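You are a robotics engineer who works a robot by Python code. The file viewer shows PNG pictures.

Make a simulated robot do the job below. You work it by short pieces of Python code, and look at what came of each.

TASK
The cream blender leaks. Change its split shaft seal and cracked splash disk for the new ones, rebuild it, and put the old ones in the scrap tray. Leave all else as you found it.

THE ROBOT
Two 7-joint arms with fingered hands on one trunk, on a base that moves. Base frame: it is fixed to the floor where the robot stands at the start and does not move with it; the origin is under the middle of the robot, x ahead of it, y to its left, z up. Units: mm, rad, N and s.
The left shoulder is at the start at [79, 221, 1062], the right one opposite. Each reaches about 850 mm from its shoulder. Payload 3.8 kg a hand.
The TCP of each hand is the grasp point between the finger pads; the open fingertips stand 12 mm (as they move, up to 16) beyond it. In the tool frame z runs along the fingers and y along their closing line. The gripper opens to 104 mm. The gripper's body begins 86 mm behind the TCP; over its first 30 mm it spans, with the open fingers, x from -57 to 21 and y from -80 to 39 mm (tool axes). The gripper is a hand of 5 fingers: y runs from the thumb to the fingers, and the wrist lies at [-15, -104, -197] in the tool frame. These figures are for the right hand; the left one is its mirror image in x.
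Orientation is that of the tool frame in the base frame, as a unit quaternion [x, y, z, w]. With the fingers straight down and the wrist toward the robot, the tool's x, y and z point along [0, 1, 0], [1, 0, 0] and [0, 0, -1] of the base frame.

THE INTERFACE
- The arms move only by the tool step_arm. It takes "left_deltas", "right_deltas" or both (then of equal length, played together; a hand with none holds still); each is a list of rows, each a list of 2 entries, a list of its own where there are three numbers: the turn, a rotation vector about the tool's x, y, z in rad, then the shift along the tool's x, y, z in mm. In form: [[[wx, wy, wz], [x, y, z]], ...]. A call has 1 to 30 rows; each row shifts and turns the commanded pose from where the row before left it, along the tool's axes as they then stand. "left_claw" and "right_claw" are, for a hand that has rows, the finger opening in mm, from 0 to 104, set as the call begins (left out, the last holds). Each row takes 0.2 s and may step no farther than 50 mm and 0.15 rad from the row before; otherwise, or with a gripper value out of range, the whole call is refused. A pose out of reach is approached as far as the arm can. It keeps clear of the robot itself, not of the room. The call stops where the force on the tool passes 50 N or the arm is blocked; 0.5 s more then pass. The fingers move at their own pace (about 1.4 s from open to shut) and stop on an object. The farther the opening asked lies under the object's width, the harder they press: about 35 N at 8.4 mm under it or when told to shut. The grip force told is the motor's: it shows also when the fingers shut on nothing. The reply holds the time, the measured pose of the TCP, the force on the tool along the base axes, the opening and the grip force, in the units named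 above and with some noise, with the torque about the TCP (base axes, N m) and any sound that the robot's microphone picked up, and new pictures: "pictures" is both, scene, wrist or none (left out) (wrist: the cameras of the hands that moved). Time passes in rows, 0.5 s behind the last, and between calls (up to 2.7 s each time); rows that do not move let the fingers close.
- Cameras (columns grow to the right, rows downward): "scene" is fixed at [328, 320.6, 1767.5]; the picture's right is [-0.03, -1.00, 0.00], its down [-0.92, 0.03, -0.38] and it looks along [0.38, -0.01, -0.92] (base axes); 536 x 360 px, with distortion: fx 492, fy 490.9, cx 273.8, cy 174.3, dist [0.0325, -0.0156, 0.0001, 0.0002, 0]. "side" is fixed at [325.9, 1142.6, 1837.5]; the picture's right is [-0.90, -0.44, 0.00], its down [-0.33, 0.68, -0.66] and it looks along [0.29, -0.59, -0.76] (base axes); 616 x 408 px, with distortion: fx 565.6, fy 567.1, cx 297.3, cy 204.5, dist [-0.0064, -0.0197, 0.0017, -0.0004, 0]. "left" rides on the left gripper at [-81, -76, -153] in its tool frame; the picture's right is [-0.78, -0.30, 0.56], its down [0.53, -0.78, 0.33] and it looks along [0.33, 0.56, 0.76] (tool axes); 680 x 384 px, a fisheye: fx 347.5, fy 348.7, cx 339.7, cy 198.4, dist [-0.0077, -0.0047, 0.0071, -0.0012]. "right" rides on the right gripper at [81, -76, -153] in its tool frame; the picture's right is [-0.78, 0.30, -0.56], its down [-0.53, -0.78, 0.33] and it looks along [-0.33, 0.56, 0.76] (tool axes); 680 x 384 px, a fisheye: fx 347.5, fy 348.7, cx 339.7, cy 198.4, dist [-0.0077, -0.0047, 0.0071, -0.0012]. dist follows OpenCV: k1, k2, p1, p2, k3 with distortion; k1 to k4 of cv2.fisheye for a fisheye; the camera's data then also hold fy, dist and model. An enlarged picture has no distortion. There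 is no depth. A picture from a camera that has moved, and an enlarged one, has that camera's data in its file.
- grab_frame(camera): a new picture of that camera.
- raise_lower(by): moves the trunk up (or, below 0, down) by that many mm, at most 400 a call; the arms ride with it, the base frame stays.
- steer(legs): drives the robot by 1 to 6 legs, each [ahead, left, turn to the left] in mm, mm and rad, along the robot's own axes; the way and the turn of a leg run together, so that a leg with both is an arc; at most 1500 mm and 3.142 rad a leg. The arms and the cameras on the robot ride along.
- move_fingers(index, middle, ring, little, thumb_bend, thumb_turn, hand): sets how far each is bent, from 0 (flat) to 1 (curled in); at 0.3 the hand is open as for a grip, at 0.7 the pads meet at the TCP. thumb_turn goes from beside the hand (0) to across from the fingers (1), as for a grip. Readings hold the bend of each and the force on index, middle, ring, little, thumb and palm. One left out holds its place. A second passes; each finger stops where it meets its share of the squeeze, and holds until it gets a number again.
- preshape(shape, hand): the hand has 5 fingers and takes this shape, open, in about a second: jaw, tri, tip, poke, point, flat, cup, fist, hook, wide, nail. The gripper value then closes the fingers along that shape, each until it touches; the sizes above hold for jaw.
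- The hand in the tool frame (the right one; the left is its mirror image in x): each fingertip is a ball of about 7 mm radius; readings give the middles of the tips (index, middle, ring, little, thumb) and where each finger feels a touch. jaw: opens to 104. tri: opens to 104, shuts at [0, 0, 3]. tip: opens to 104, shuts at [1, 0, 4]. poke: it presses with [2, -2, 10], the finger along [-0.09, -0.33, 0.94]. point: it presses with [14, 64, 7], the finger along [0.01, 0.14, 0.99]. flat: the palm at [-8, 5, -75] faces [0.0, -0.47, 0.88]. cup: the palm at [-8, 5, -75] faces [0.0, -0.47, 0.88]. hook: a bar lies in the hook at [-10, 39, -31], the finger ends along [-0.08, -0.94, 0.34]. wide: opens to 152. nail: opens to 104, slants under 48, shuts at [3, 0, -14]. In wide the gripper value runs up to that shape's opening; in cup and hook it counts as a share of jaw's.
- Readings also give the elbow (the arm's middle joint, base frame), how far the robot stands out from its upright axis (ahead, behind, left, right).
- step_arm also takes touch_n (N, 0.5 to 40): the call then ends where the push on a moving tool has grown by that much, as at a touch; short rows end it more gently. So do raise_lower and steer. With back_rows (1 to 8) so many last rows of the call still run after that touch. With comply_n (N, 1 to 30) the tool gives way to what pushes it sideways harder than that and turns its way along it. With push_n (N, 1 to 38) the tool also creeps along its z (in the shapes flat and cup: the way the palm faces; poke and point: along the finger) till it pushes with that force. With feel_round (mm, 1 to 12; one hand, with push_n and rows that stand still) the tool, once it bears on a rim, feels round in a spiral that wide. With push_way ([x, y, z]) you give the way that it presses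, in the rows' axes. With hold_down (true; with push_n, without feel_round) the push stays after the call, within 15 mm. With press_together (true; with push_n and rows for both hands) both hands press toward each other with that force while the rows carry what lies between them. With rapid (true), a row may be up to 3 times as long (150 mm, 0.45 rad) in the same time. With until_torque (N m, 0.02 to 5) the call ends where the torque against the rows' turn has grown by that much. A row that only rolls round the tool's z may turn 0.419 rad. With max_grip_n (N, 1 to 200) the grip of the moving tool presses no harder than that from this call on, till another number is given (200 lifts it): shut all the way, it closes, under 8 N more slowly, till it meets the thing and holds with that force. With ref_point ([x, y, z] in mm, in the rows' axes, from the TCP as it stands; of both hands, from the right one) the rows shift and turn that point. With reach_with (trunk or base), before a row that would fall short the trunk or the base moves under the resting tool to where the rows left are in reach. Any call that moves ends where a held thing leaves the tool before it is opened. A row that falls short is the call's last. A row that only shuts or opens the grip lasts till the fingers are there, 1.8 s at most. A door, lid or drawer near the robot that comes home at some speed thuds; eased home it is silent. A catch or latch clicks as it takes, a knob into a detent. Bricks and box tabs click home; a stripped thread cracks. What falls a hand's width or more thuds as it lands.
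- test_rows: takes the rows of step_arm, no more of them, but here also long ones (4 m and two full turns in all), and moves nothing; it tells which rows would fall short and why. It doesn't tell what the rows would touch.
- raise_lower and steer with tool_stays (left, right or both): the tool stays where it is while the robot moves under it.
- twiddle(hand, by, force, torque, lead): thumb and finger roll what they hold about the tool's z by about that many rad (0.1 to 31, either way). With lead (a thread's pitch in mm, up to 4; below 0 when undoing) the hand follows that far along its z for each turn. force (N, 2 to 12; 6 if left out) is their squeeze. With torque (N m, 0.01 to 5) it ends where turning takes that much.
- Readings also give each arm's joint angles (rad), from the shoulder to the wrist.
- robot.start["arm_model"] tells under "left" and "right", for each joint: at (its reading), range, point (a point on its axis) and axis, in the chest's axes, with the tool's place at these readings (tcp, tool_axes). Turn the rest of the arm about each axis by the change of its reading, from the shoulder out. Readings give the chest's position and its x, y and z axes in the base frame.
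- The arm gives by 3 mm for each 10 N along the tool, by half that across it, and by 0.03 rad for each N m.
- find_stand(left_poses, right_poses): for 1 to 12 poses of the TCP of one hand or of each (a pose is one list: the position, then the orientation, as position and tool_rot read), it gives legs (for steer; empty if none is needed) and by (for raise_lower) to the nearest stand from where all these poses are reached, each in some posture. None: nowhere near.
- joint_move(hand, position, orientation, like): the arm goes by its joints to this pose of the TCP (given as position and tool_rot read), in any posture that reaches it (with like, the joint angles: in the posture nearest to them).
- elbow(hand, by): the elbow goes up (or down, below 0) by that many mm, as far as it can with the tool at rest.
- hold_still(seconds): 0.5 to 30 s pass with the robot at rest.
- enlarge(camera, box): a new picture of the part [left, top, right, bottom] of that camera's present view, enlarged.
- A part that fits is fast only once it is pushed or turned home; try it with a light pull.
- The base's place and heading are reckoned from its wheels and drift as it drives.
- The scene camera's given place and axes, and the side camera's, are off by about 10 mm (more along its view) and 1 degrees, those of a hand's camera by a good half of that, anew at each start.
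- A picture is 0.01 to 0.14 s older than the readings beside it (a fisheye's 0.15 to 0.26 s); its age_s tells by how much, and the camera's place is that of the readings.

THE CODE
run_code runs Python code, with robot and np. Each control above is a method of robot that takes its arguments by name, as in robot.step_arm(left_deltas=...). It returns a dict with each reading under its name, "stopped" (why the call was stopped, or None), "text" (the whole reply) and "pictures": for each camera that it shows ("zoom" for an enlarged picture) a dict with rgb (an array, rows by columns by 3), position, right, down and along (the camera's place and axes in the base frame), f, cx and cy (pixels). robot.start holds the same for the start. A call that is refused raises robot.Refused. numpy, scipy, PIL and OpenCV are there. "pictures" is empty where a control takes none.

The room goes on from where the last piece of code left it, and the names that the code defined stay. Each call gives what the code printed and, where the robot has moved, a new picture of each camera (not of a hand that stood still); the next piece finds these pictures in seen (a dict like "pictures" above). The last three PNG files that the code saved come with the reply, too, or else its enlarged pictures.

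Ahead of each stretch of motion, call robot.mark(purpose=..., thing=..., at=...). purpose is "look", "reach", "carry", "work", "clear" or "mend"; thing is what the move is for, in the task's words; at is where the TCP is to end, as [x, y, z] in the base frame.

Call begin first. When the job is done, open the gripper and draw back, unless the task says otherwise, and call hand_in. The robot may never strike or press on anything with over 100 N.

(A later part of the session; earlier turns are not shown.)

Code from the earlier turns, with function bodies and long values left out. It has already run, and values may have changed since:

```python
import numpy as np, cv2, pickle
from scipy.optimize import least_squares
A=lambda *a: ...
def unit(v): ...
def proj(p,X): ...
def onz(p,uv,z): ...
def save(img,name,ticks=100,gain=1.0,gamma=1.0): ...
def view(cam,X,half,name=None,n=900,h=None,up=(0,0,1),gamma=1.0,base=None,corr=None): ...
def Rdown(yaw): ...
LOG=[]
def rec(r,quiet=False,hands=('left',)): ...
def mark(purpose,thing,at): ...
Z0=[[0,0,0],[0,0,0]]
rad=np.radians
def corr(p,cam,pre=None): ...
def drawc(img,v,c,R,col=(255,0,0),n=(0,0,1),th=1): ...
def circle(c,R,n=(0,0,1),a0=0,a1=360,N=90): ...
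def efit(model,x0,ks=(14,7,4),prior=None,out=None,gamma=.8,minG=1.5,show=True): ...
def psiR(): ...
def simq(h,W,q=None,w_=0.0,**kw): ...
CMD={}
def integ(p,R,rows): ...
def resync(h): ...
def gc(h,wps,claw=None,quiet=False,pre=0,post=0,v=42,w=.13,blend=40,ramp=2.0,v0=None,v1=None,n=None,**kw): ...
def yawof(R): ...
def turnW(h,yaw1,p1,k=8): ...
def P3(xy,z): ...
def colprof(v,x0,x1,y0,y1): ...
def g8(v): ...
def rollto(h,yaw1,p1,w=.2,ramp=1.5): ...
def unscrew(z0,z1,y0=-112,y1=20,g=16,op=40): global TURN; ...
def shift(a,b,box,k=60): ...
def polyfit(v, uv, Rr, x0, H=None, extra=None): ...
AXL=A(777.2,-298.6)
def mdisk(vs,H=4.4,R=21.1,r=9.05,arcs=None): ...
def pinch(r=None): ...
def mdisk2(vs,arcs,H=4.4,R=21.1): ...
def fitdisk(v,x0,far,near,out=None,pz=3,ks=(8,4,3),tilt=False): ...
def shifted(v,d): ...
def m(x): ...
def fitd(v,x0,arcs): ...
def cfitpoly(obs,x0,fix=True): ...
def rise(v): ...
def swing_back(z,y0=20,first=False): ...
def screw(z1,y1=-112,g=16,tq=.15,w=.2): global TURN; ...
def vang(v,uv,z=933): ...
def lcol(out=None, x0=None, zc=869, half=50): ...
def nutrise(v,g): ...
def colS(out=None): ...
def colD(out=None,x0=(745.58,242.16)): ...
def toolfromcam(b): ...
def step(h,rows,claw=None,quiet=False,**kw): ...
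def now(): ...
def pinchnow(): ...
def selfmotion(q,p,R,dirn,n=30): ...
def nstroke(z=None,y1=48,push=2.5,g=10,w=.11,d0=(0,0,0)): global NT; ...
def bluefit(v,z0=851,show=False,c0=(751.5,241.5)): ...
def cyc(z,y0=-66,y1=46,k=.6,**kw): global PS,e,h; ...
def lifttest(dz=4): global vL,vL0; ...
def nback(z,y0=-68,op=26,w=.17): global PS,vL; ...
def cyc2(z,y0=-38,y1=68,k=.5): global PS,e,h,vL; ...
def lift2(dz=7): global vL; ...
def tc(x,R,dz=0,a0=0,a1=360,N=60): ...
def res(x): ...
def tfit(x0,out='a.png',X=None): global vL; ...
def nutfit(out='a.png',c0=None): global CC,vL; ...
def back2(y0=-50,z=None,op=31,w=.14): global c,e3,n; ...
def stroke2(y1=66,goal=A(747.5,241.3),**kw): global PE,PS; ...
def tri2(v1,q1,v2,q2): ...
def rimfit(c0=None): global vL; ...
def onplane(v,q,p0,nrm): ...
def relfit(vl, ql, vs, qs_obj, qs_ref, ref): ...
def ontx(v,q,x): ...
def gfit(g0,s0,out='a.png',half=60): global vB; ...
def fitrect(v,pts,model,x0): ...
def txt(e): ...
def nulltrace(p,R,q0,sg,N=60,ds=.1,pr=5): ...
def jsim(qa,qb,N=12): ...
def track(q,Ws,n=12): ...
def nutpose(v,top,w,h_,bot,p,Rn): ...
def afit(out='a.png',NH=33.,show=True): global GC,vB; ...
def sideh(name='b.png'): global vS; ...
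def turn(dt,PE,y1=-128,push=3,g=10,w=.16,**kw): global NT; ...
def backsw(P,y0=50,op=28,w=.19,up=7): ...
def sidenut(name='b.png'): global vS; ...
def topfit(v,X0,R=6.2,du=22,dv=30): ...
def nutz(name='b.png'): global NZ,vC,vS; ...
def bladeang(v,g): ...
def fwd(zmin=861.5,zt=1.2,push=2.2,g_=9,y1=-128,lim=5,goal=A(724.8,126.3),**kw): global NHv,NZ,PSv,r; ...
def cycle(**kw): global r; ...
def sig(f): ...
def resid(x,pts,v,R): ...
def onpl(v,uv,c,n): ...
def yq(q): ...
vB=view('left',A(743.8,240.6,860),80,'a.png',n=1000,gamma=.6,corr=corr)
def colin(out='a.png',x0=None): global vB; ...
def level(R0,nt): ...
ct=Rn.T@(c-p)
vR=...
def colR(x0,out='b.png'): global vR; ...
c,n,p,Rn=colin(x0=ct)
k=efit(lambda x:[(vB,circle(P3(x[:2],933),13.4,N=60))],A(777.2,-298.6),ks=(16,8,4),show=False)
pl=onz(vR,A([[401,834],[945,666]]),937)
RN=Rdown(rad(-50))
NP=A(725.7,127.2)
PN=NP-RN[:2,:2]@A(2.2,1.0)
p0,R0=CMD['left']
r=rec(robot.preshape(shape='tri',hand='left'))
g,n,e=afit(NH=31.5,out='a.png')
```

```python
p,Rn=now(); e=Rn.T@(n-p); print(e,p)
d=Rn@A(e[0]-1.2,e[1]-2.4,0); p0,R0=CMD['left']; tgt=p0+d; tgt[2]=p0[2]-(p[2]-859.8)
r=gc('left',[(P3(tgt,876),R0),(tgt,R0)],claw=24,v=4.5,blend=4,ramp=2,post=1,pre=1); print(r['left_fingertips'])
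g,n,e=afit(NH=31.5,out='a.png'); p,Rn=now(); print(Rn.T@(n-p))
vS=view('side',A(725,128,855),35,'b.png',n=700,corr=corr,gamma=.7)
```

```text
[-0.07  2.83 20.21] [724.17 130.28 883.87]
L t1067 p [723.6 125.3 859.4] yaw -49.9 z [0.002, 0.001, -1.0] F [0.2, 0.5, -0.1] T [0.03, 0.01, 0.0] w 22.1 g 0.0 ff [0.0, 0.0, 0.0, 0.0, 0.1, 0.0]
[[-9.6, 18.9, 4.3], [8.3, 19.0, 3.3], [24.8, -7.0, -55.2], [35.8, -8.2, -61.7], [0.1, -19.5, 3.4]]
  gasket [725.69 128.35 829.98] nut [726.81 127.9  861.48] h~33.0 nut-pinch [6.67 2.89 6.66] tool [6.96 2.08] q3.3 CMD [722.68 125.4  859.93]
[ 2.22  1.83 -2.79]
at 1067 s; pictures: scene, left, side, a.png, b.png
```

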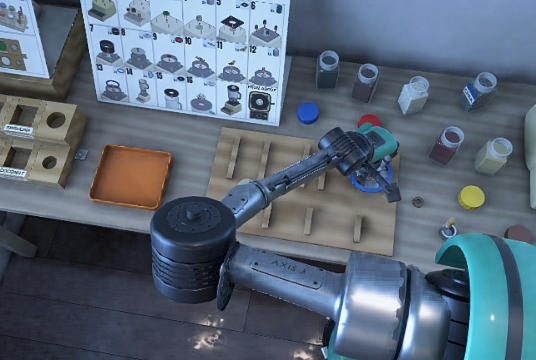

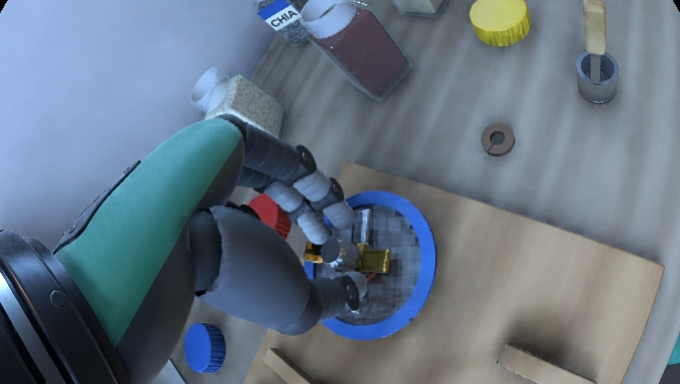

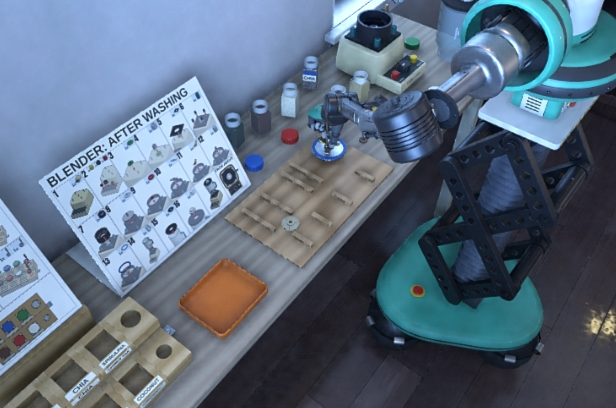

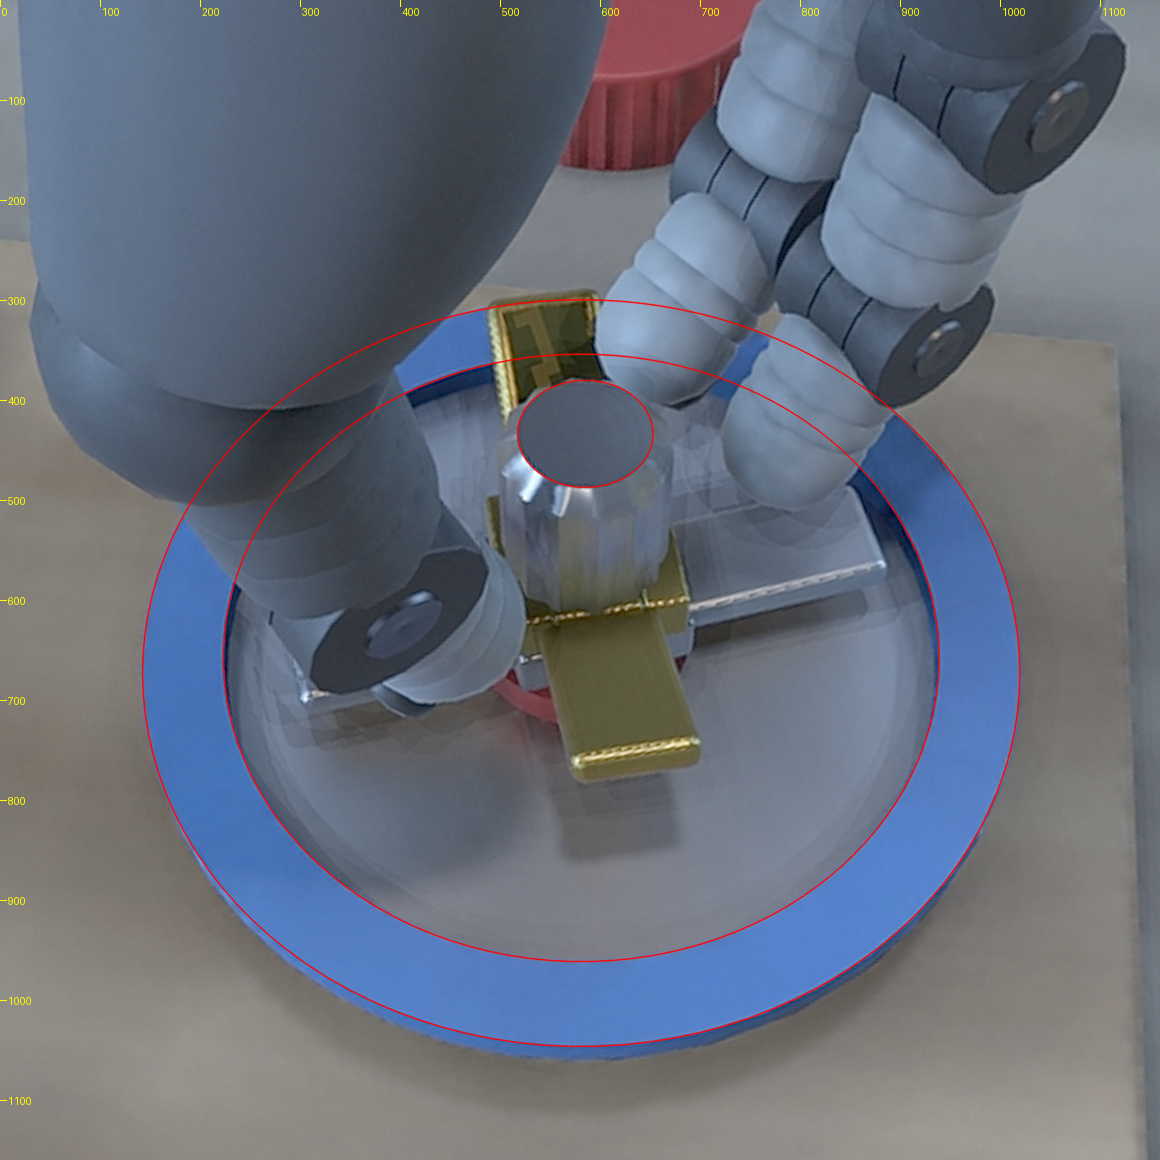

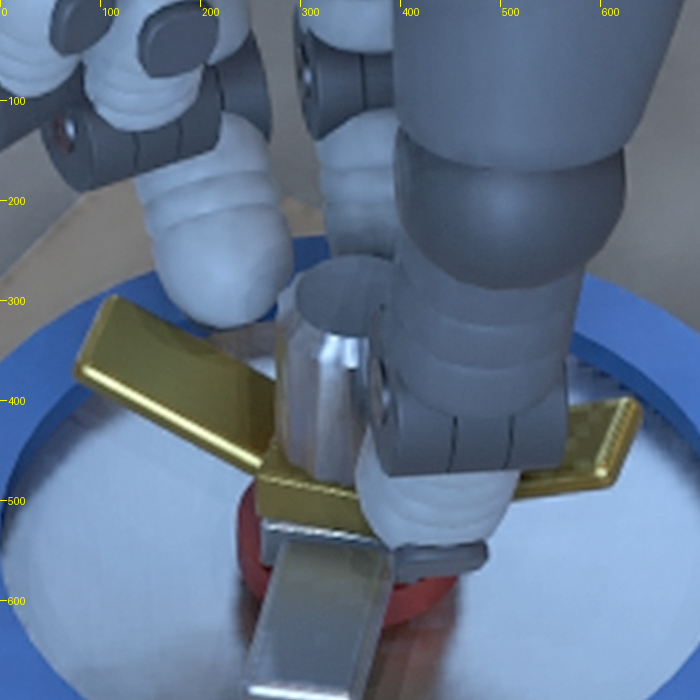

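```python
r=step('left',[[[0.,0.,0.],[1.2,-.3,0.4]],Z0,Z0,Z0],claw=0,max_grip_n=12); print(r['left_fingertips'],r.get('left_touch'))
def plin(out='a.png',x0=None,half=62):
    global vB
    p,Rn=now(); c0=p+Rn@(A(.5,2,27.5) if x0 is None else x0)
    vB=view('left',c0+A(0,0,4),half,n=1200,gamma=.7,corr=corr)
    az=np.degrees(np.arctan2(c0[1]-vB['position'][1],c0[0]-vB['position'][0]))
    def mdl(x):
        n=unit(A(x[3]/100,x[4]/100,1))
        return [(vB,circle(x[:3],37.2,n=n,a0=az-262,a1=az-55,N=120)),(vB,circle(x[:3],45.5,n=n,a0=az-120,a1=az-55,N=40)),(vB,circle(x[:3],45.5,n=n,a0=az-262,a1=az-240,N=14)),(vB,circle(x[:3],45.5,n=n,a0=az+2,a1=az+14,N=8)),(vB,circle(x[:3],37.2,n=n,a0=az+14,a1=az+22,N=6))]
    x=efit(mdl,np.r_[c0,0,0],ks=(24,12,6,3),show=False); n=unit(A(x[3]/100,x[4]/100,1))
    im=g8(vB).copy(); drawc(im,vB,x[:3],37.2,n=n); drawc(im,vB,x[:3],45.5,n=n); drawc(im,vB,x[:3]+n*30.5,6.2,n=n,col=(0,255,0)); save(im,out)
    print('gasket',x[:3],'n',n*57.3,'in tool',Rn.T@(x[:3]-p),'n tool',(Rn.T@n)*57.3); return x[:3],n,p,Rn
c,n,p,Rn=plin()
```

```text
L t1069 p [725.7 128.2 860. ] yaw -49.9 z [0.004, -0.001, -1.0] F [0.0, 0.7, -0.3] T [0.01, -0.05, -0.04] w 6.4 g 12.2 ff [5.2, 6.3, 0.0, 0.0, 11.0, 0.0]
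[[-8.9, 10.6, 3.6], [8.7, 11.6, 4.3], [24.2, -6.8, -58.7], [35.6, -7.7, -64.8], [-1.1, -11.0, 3.4]] [[-6.8, 7.1, 4.3], [9.1, 9.1, 7.7], None, None, [0.5, -6.9, 2.1]]
gasket [726.1  127.29 832.26] n [ 1.03 -0.38 57.29] in tool [ 0.39  1.47 27.14] n tool [  0.64   1.3  -57.28]
at 1069 s; pictures: scene, left, side, a.png
```

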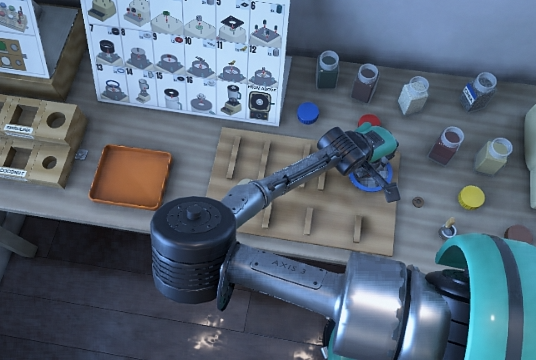

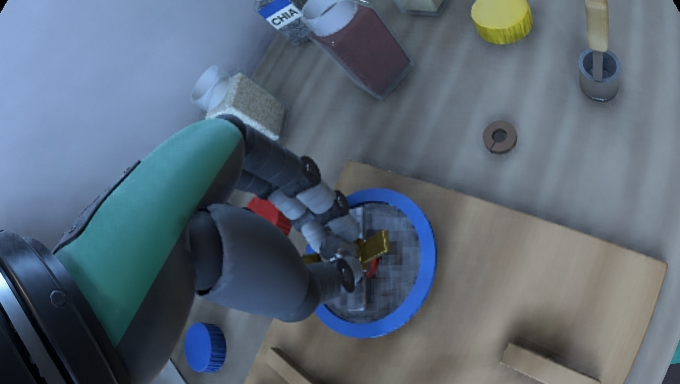

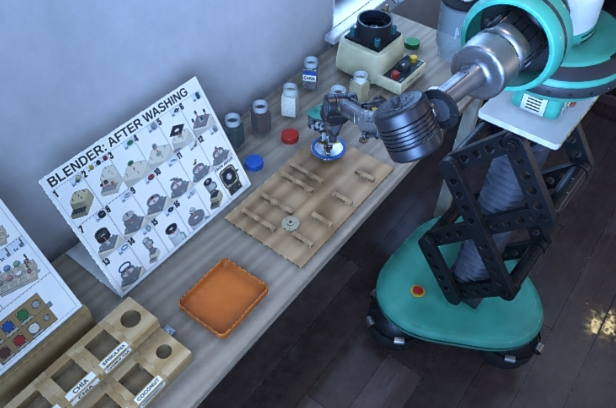

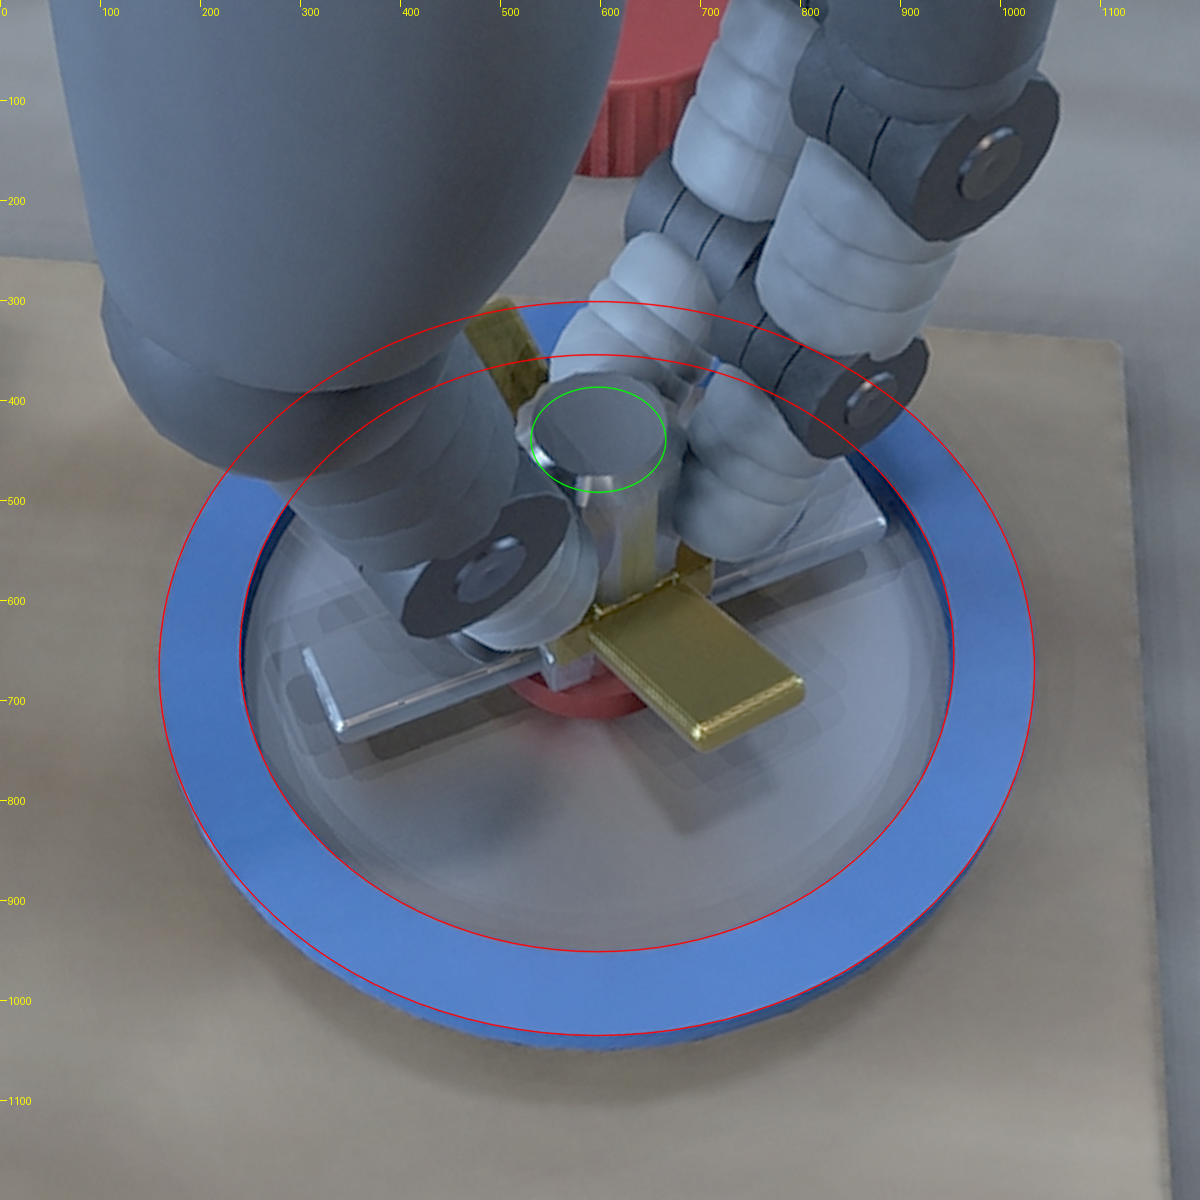

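```python
mark('carry','blade plate',(777,-298,976))
p0,R0=CMD['left']
r=gc('left',[(p0+A(0,0,9),R0)],v=2.5,ramp=1.5,post=1); print(r['left_fingertips'],r.get('left_touch'))
c,n,p,Rn=plin()
vS=view('side',A(725,128,835),60,'b.png',n=900,corr=corr,gamma=.7)
```

```text
L t1071 p [725.3 126.9 868.4] yaw -49.9 z [0.002, 0.001, -1.0] F [0.0, -0.2, -1.7] T [-0.01, -0.02, 0.02] w 6.3 g 11.4 ff [7.3, 5.9, 0.0, 0.0, 11.3, 0.0]
[[-8.9, 10.6, 3.6], [8.7, 11.6, 4.3], [24.8, -4.4, -65.6], [36.2, -6.1, -70.3], [0.0, -10.8, 3.0]] [[-5.9, 7.2, 4.3], [5.7, 8.2, 2.4], None, None, [-0.3, -5.6, 2.3]]
gasket [726.64 127.89 840.24] n [ 2.15 -2.66 57.2 ] in tool [ 0.63  1.1  27.35] n tool [  0.06   3.56 -57.19]
at 1071 s; pictures: scene, left, side, a.png, b.png
```

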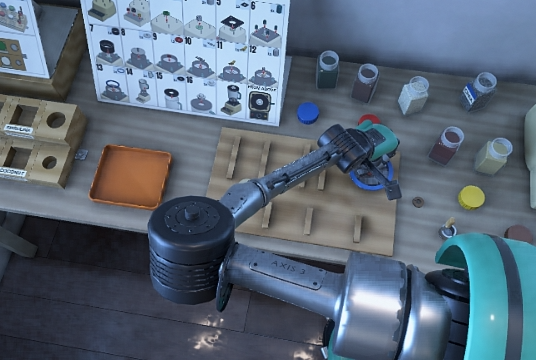

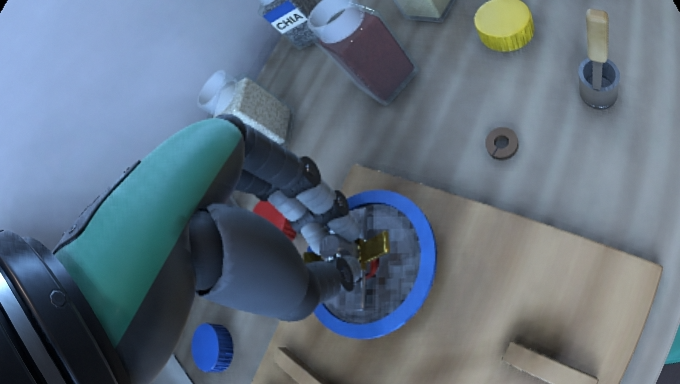

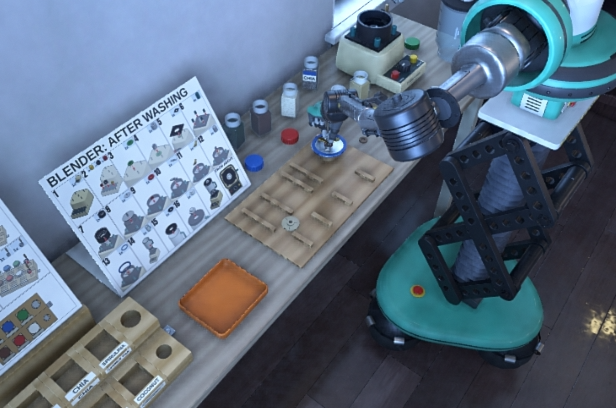

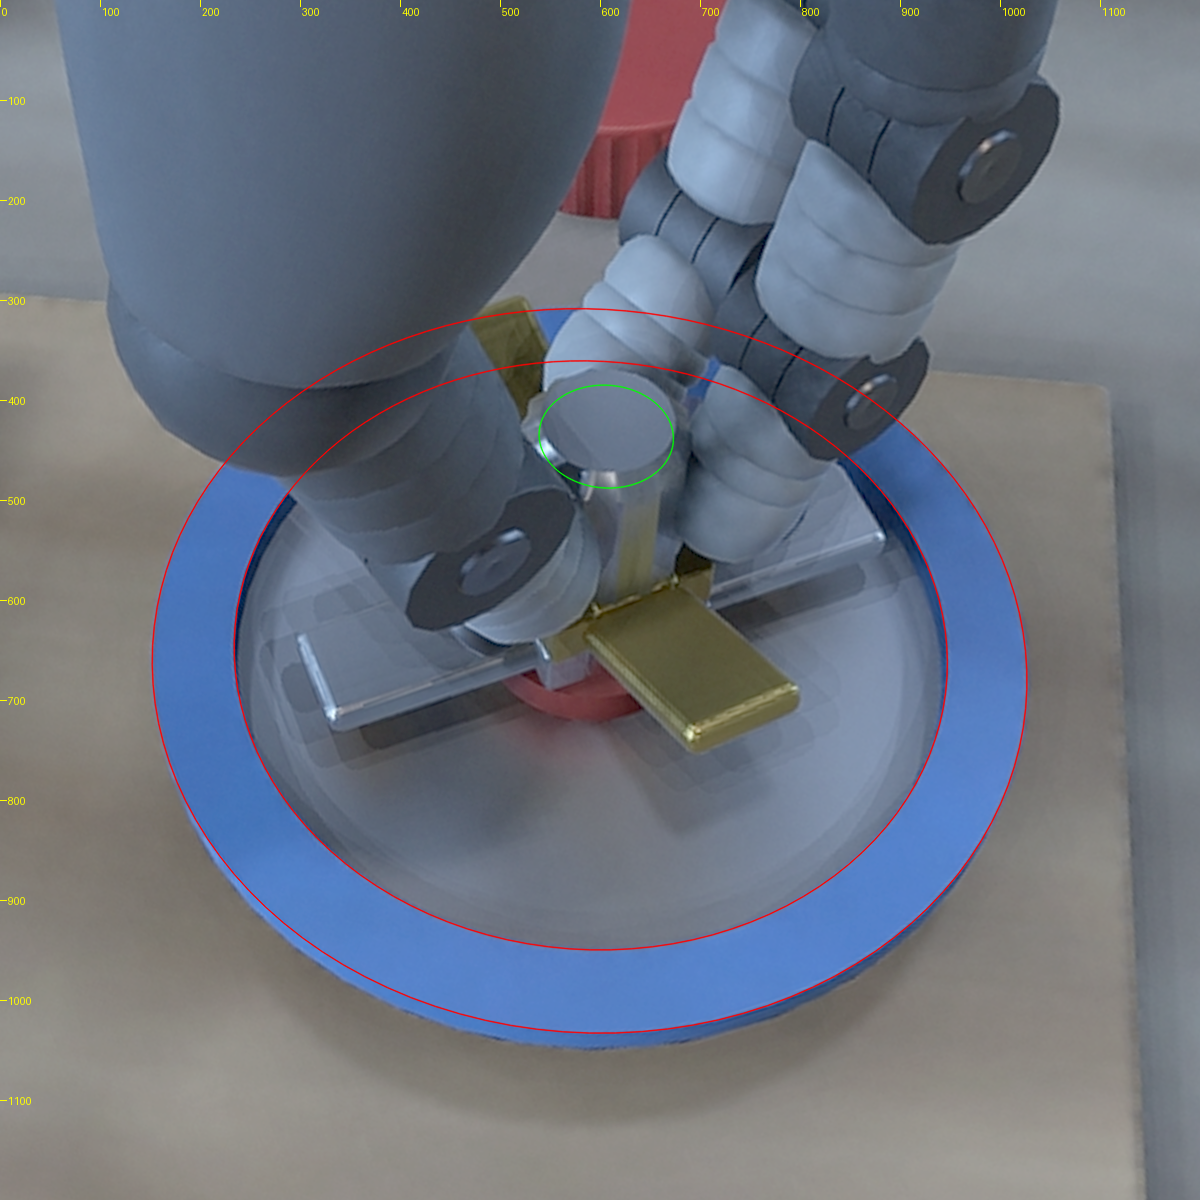

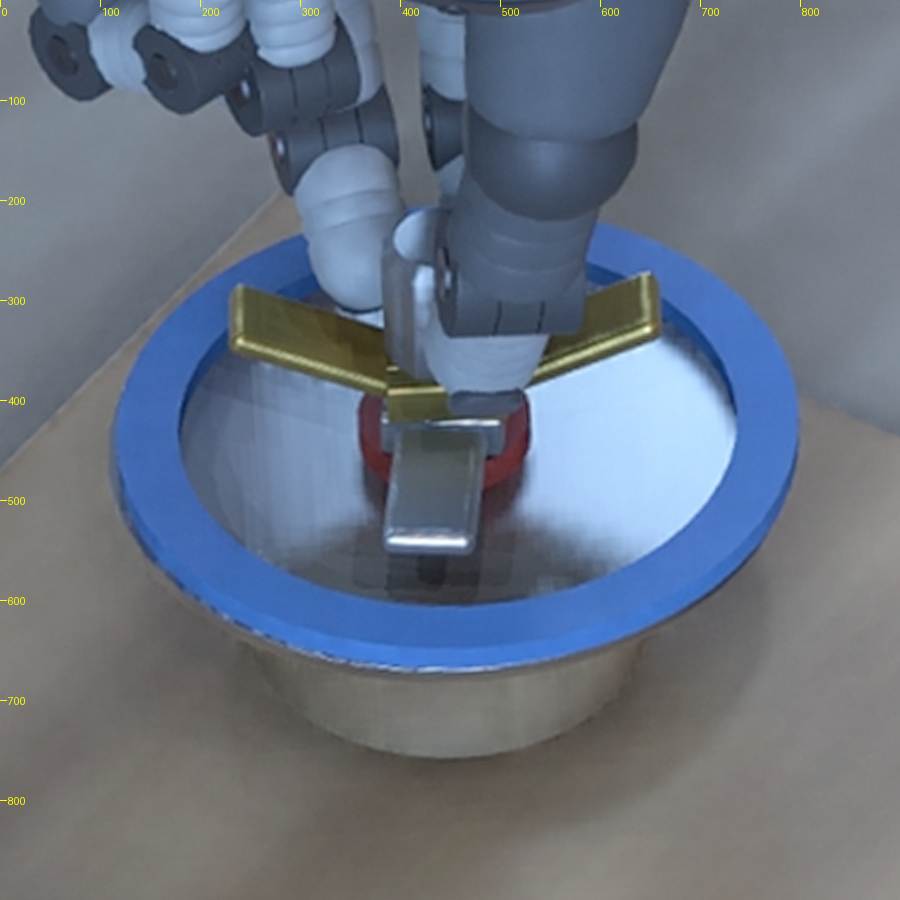

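```python
nt=Rn.T@n; ct=Rn.T@(c-p)
p0,R0=CMD['left']; R1=level(R0,nt); cc=p0+R0@ct
r=gc('left',[(cc+A(0,0,14)-R0@ct,R0),(cc+A(0,0,42)-R1@ct,R1)],v=7,blend=8,ramp=1.5,post=0); print(r['left_fingertips'],r.get('left_touch'))
c,n,p,Rn=plin(x0=ct)
vS=view('side',c-A(0,0,15),70,'b.png',n=900,corr=corr,gamma=.7)
```

```text
L t1073 p [723.3 128.4 910.5] yaw -50.0 z [0.035, -0.045, -0.998] F [0.3, -0.9, -3.0] T [0.0, 0.01, -0.01] w 7.0 g 12.4 ff [6.9, 6.3, 0.0, 0.0, 11.2, 0.1]
[[-8.1, 10.5, 3.4], [8.7, 11.6, 4.3], [24.8, -4.4, -65.6], [36.2, -6.1, -70.3], [0.0, -10.8, 3.0]] [[-6.0, 6.7, 3.3], [5.1, 9.2, 2.9], None, None, [-0.1, -5.5, 1.8]]
gasket [725.37 127.58 882.88] n [ 0.37  0.89 57.29] in tool [ 0.28  1.32 27.03] n tool [  0.95   2.76 -57.23]
at 1073 s; pictures: scene, left, side, a.png, b.png
```

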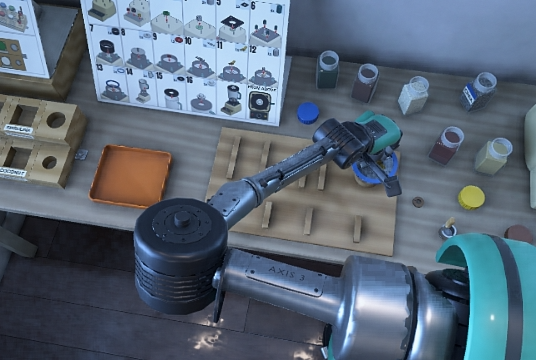

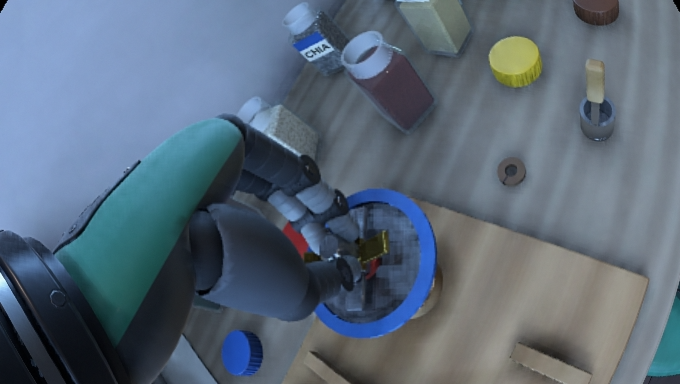

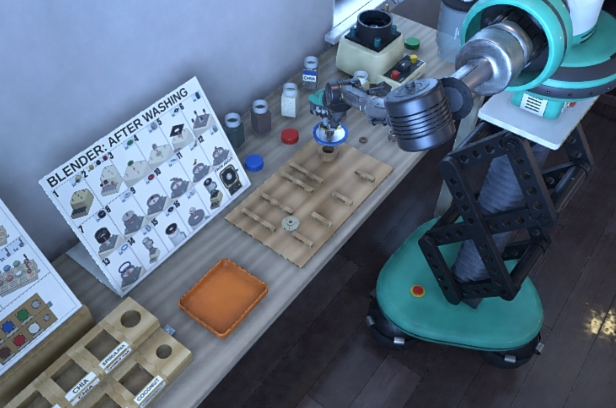

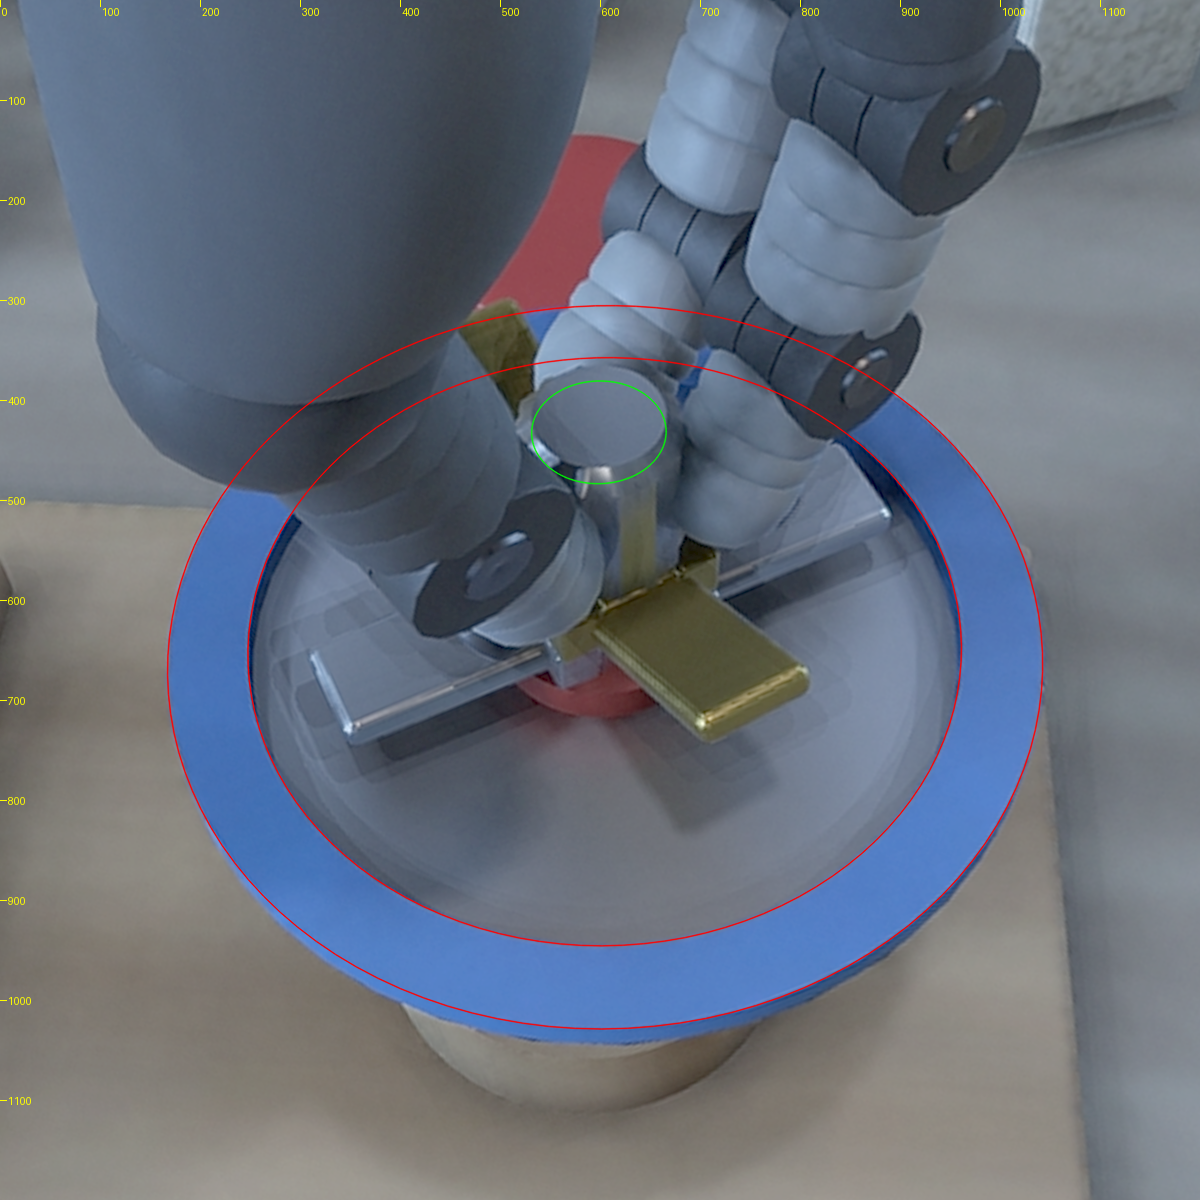

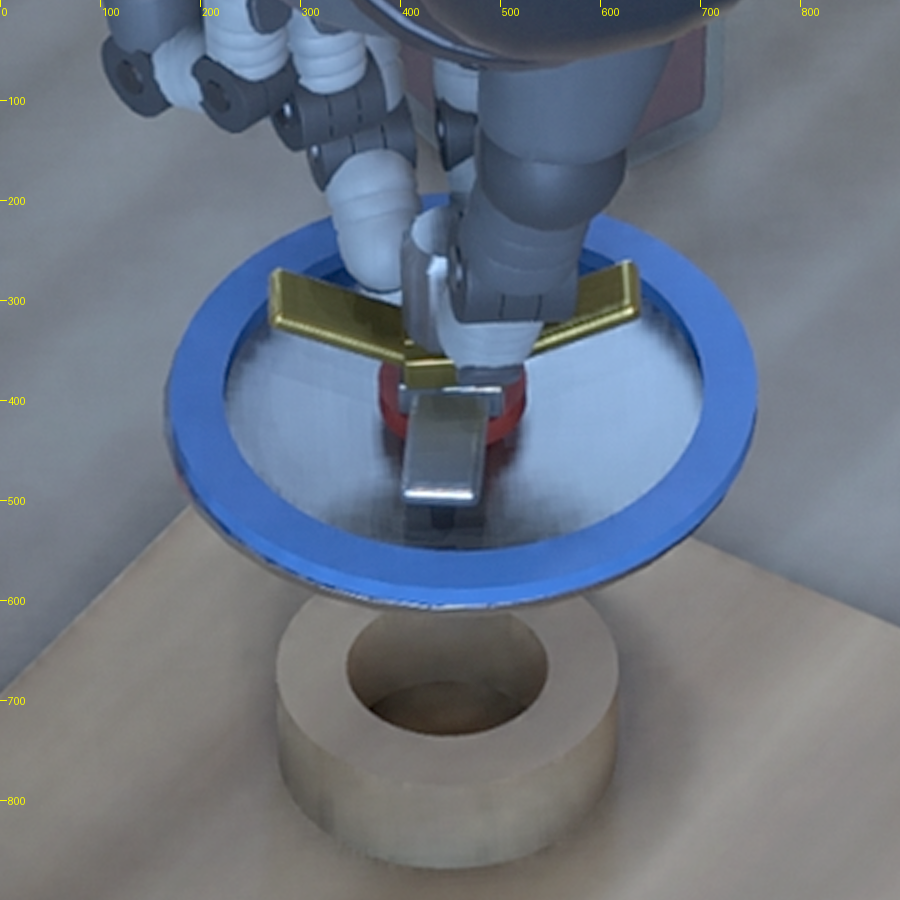

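```python
nt=Rn.T@n; ct=Rn.T@(c-p)
CB=A(777.2,-298.3)
def ppose(cxyz,yaw):
    R=level(Rdown(rad(yaw)),nt); return (A(cxyz)-R@ct,R)
r=gc('left',[ppose((728,105,950),-47),ppose((760,-160,1006),-28),ppose(P3(CB,1004),-15),ppose(P3(CB,979),-15)],v=28,blend=28,ramp=3,post=1); print(r['left_fingertips'],r.get('left_touch'),r['left_joint angles'])
if not r['stopped']:
    c,n,p,Rn=plin(x0=ct,half=72)
    vR=view('right',P3(AXL,965),70,'b.png',n=1200,gamma=.6,corr=corr)
```

```text
L t1077 p [ 775.5 -298.  1005.2] yaw -15.2 z [0.05, 0.0, -0.999] F [-0.5, -0.1, -1.6] T [0.0, 0.04, 0.03] w 7.5 g 11.9 ff [4.9, 5.7, 0.0, 0.0, 10.9, 0.1]
[[-9.0, 10.6, 3.9], [9.3, 11.5, 3.2], [24.8, -4.4, -65.6], [36.2, -6.1, -70.3], [0.2, -9.4, 2.9]] [[-6.4, 7.2, 3.7], [5.8, 8.0, 3.0], None, None, [0.1, -5.6, 1.7]] [1.133, 0.026, -1.206, 1.457, 0.377, -1.578, 1.155]
gasket [ 777.75 -295.65  978.38] n [ 0.56 -0.73 57.29] in tool [ 0.71  1.34 26.83] n tool [  0.24   3.44 -57.2 ]
at 1077 s; pictures: scene, left, side, a.png, b.png
```

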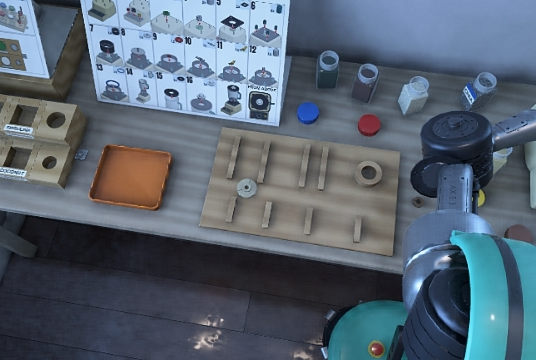

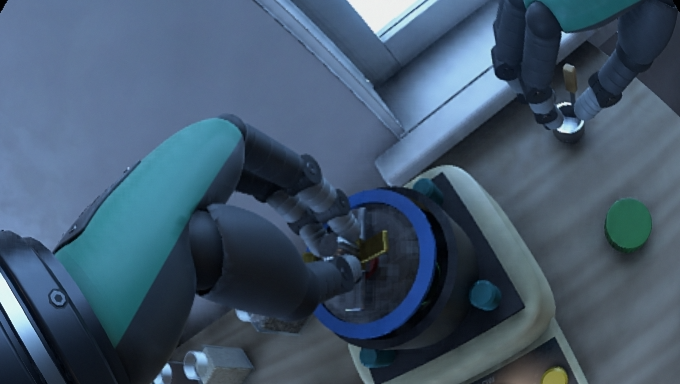

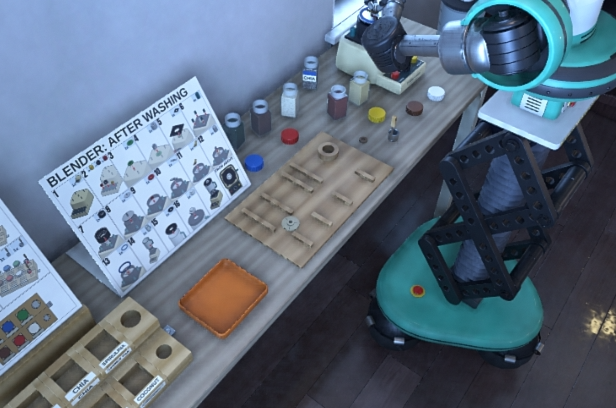

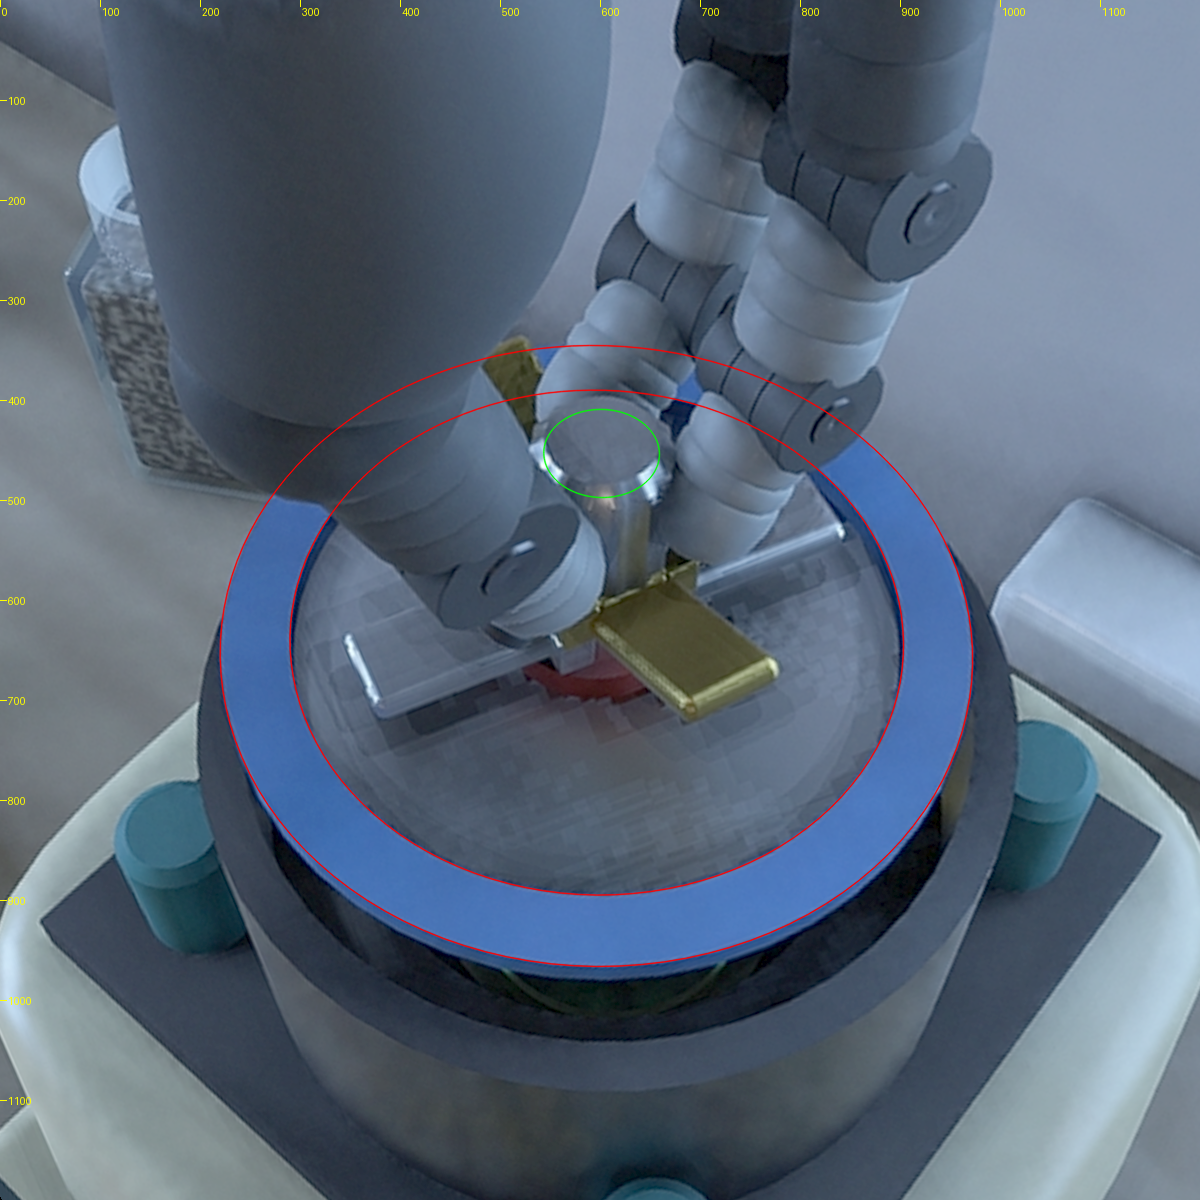

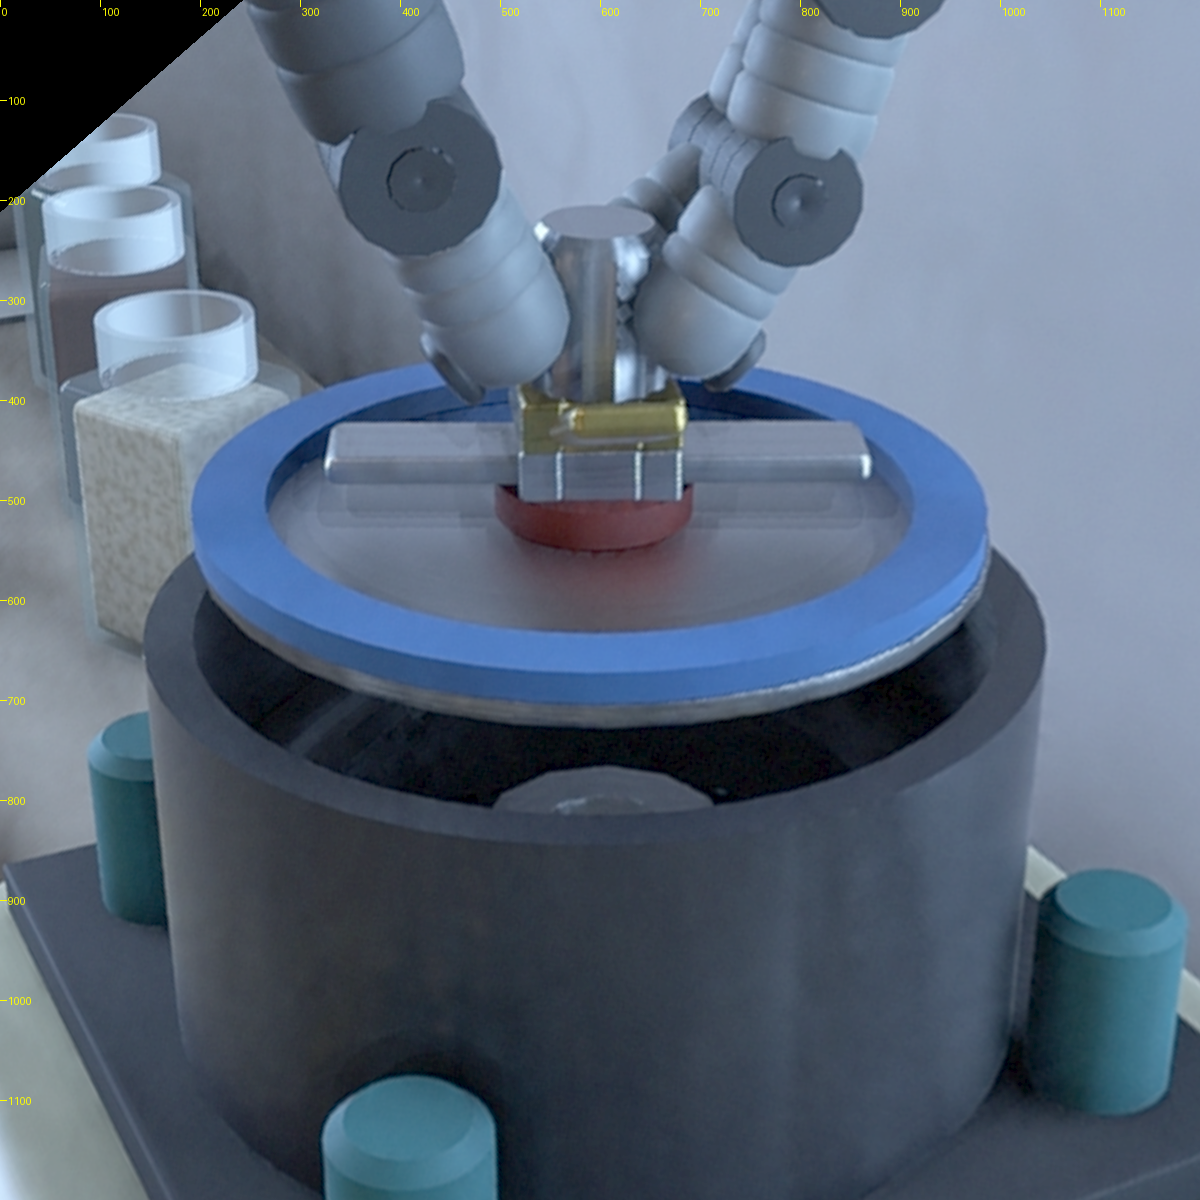

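```python
def both(x0,out=('a.png','b.png'),ks=(16,8,4,3),fresh=False):
    global vB,vR
    if fresh:
        vB=view('left',P3(CB,968),72,n=1200,gamma=.6,corr=corr); vR=view('right',P3(AXL,965),70,n=1200,gamma=.6,corr=corr)
    aL=np.degrees(np.arctan2(CB[1]-vB['position'][1],CB[0]-vB['position'][0])); aR=np.degrees(np.arctan2(CB[1]-vR['position'][1],CB[0]-vR['position'][0]))
    rl=efit(lambda x:[(vB,circle(x[:3],52.2,a0=aL+95,a1=aL+280,N=110)),(vB,circle(x[:3],46.5,a0=aL+130,a1=aL+235,N=70))],A(777.2,-298.3,964.3),ks=(24,12,6,3),show=False)
    rr=efit(lambda x:[(vR,circle(x[:3],52.2,a0=aR+75,a1=aR+290,N=130)),(vR,circle(x[:3],46.5,a0=aR+95,a1=aR+260,N=90))],A(776.5,-298.1,964.1),ks=(24,12,6,3),show=False)
    def mdl(x):
        n=unit(A(x[3]/100,x[4]/100,1)); gl=rl+x[:3]; gr=rr+x[:3]
        return [(vB,circle(gl,37.2,n=n,a0=aL-262,a1=aL-55,N=120)),(vB,circle(gl,45.5,n=n,a0=aL-120,a1=aL-55,N=40)),(vB,circle(gl,45.5,n=n,a0=aL-285,a1=aL-240,N=24)),
                (vR,circle(gr,37.2,n=n,a0=aR+100,a1=aR+260,N=80)),(vR,circle(gr,45.5,n=n,a0=aR+25,a1=aR+95,N=50)),(vR,circle(gr,45.5,n=n,a0=aR-95,a1=aR-28,N=50))]
    x=efit(mdl,A(x0),ks=ks,show=False); n=unit(A(x[3]/100,x[4]/100,1))
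    for v,rc,o in ((vB,rl,out[0]),(vR,rr,out[1])):
        im=g8(v).copy()
        for R_ in (52.2,46.5): drawc(im,v,rc,R_,col=(255,255,0))
        drawc(im,v,rc+x[:3],37.2,n=n); drawc(im,v,rc+x[:3],45.5,n=n); drawc(im,v,rc+x[:3]-n*6.6,45.6,n=n,col=(0,255,0)); save(im,o)
    print('rim L',rl,'rim R',rr,'gasket-rim',x[:3],'tilt deg',n[:2]*57.3); return x,rl,rr
x,rl,rr=both([.5,2,14,1,-1])
```

```text
rim L [ 776.78 -297.59  964.  ] rim R [ 777.39 -297.39  963.51] gasket-rim [ 0.92  1.95 14.45] tilt deg [ 0.45 -0.55]
at 1077 s; pictures: a.png, b.png
```

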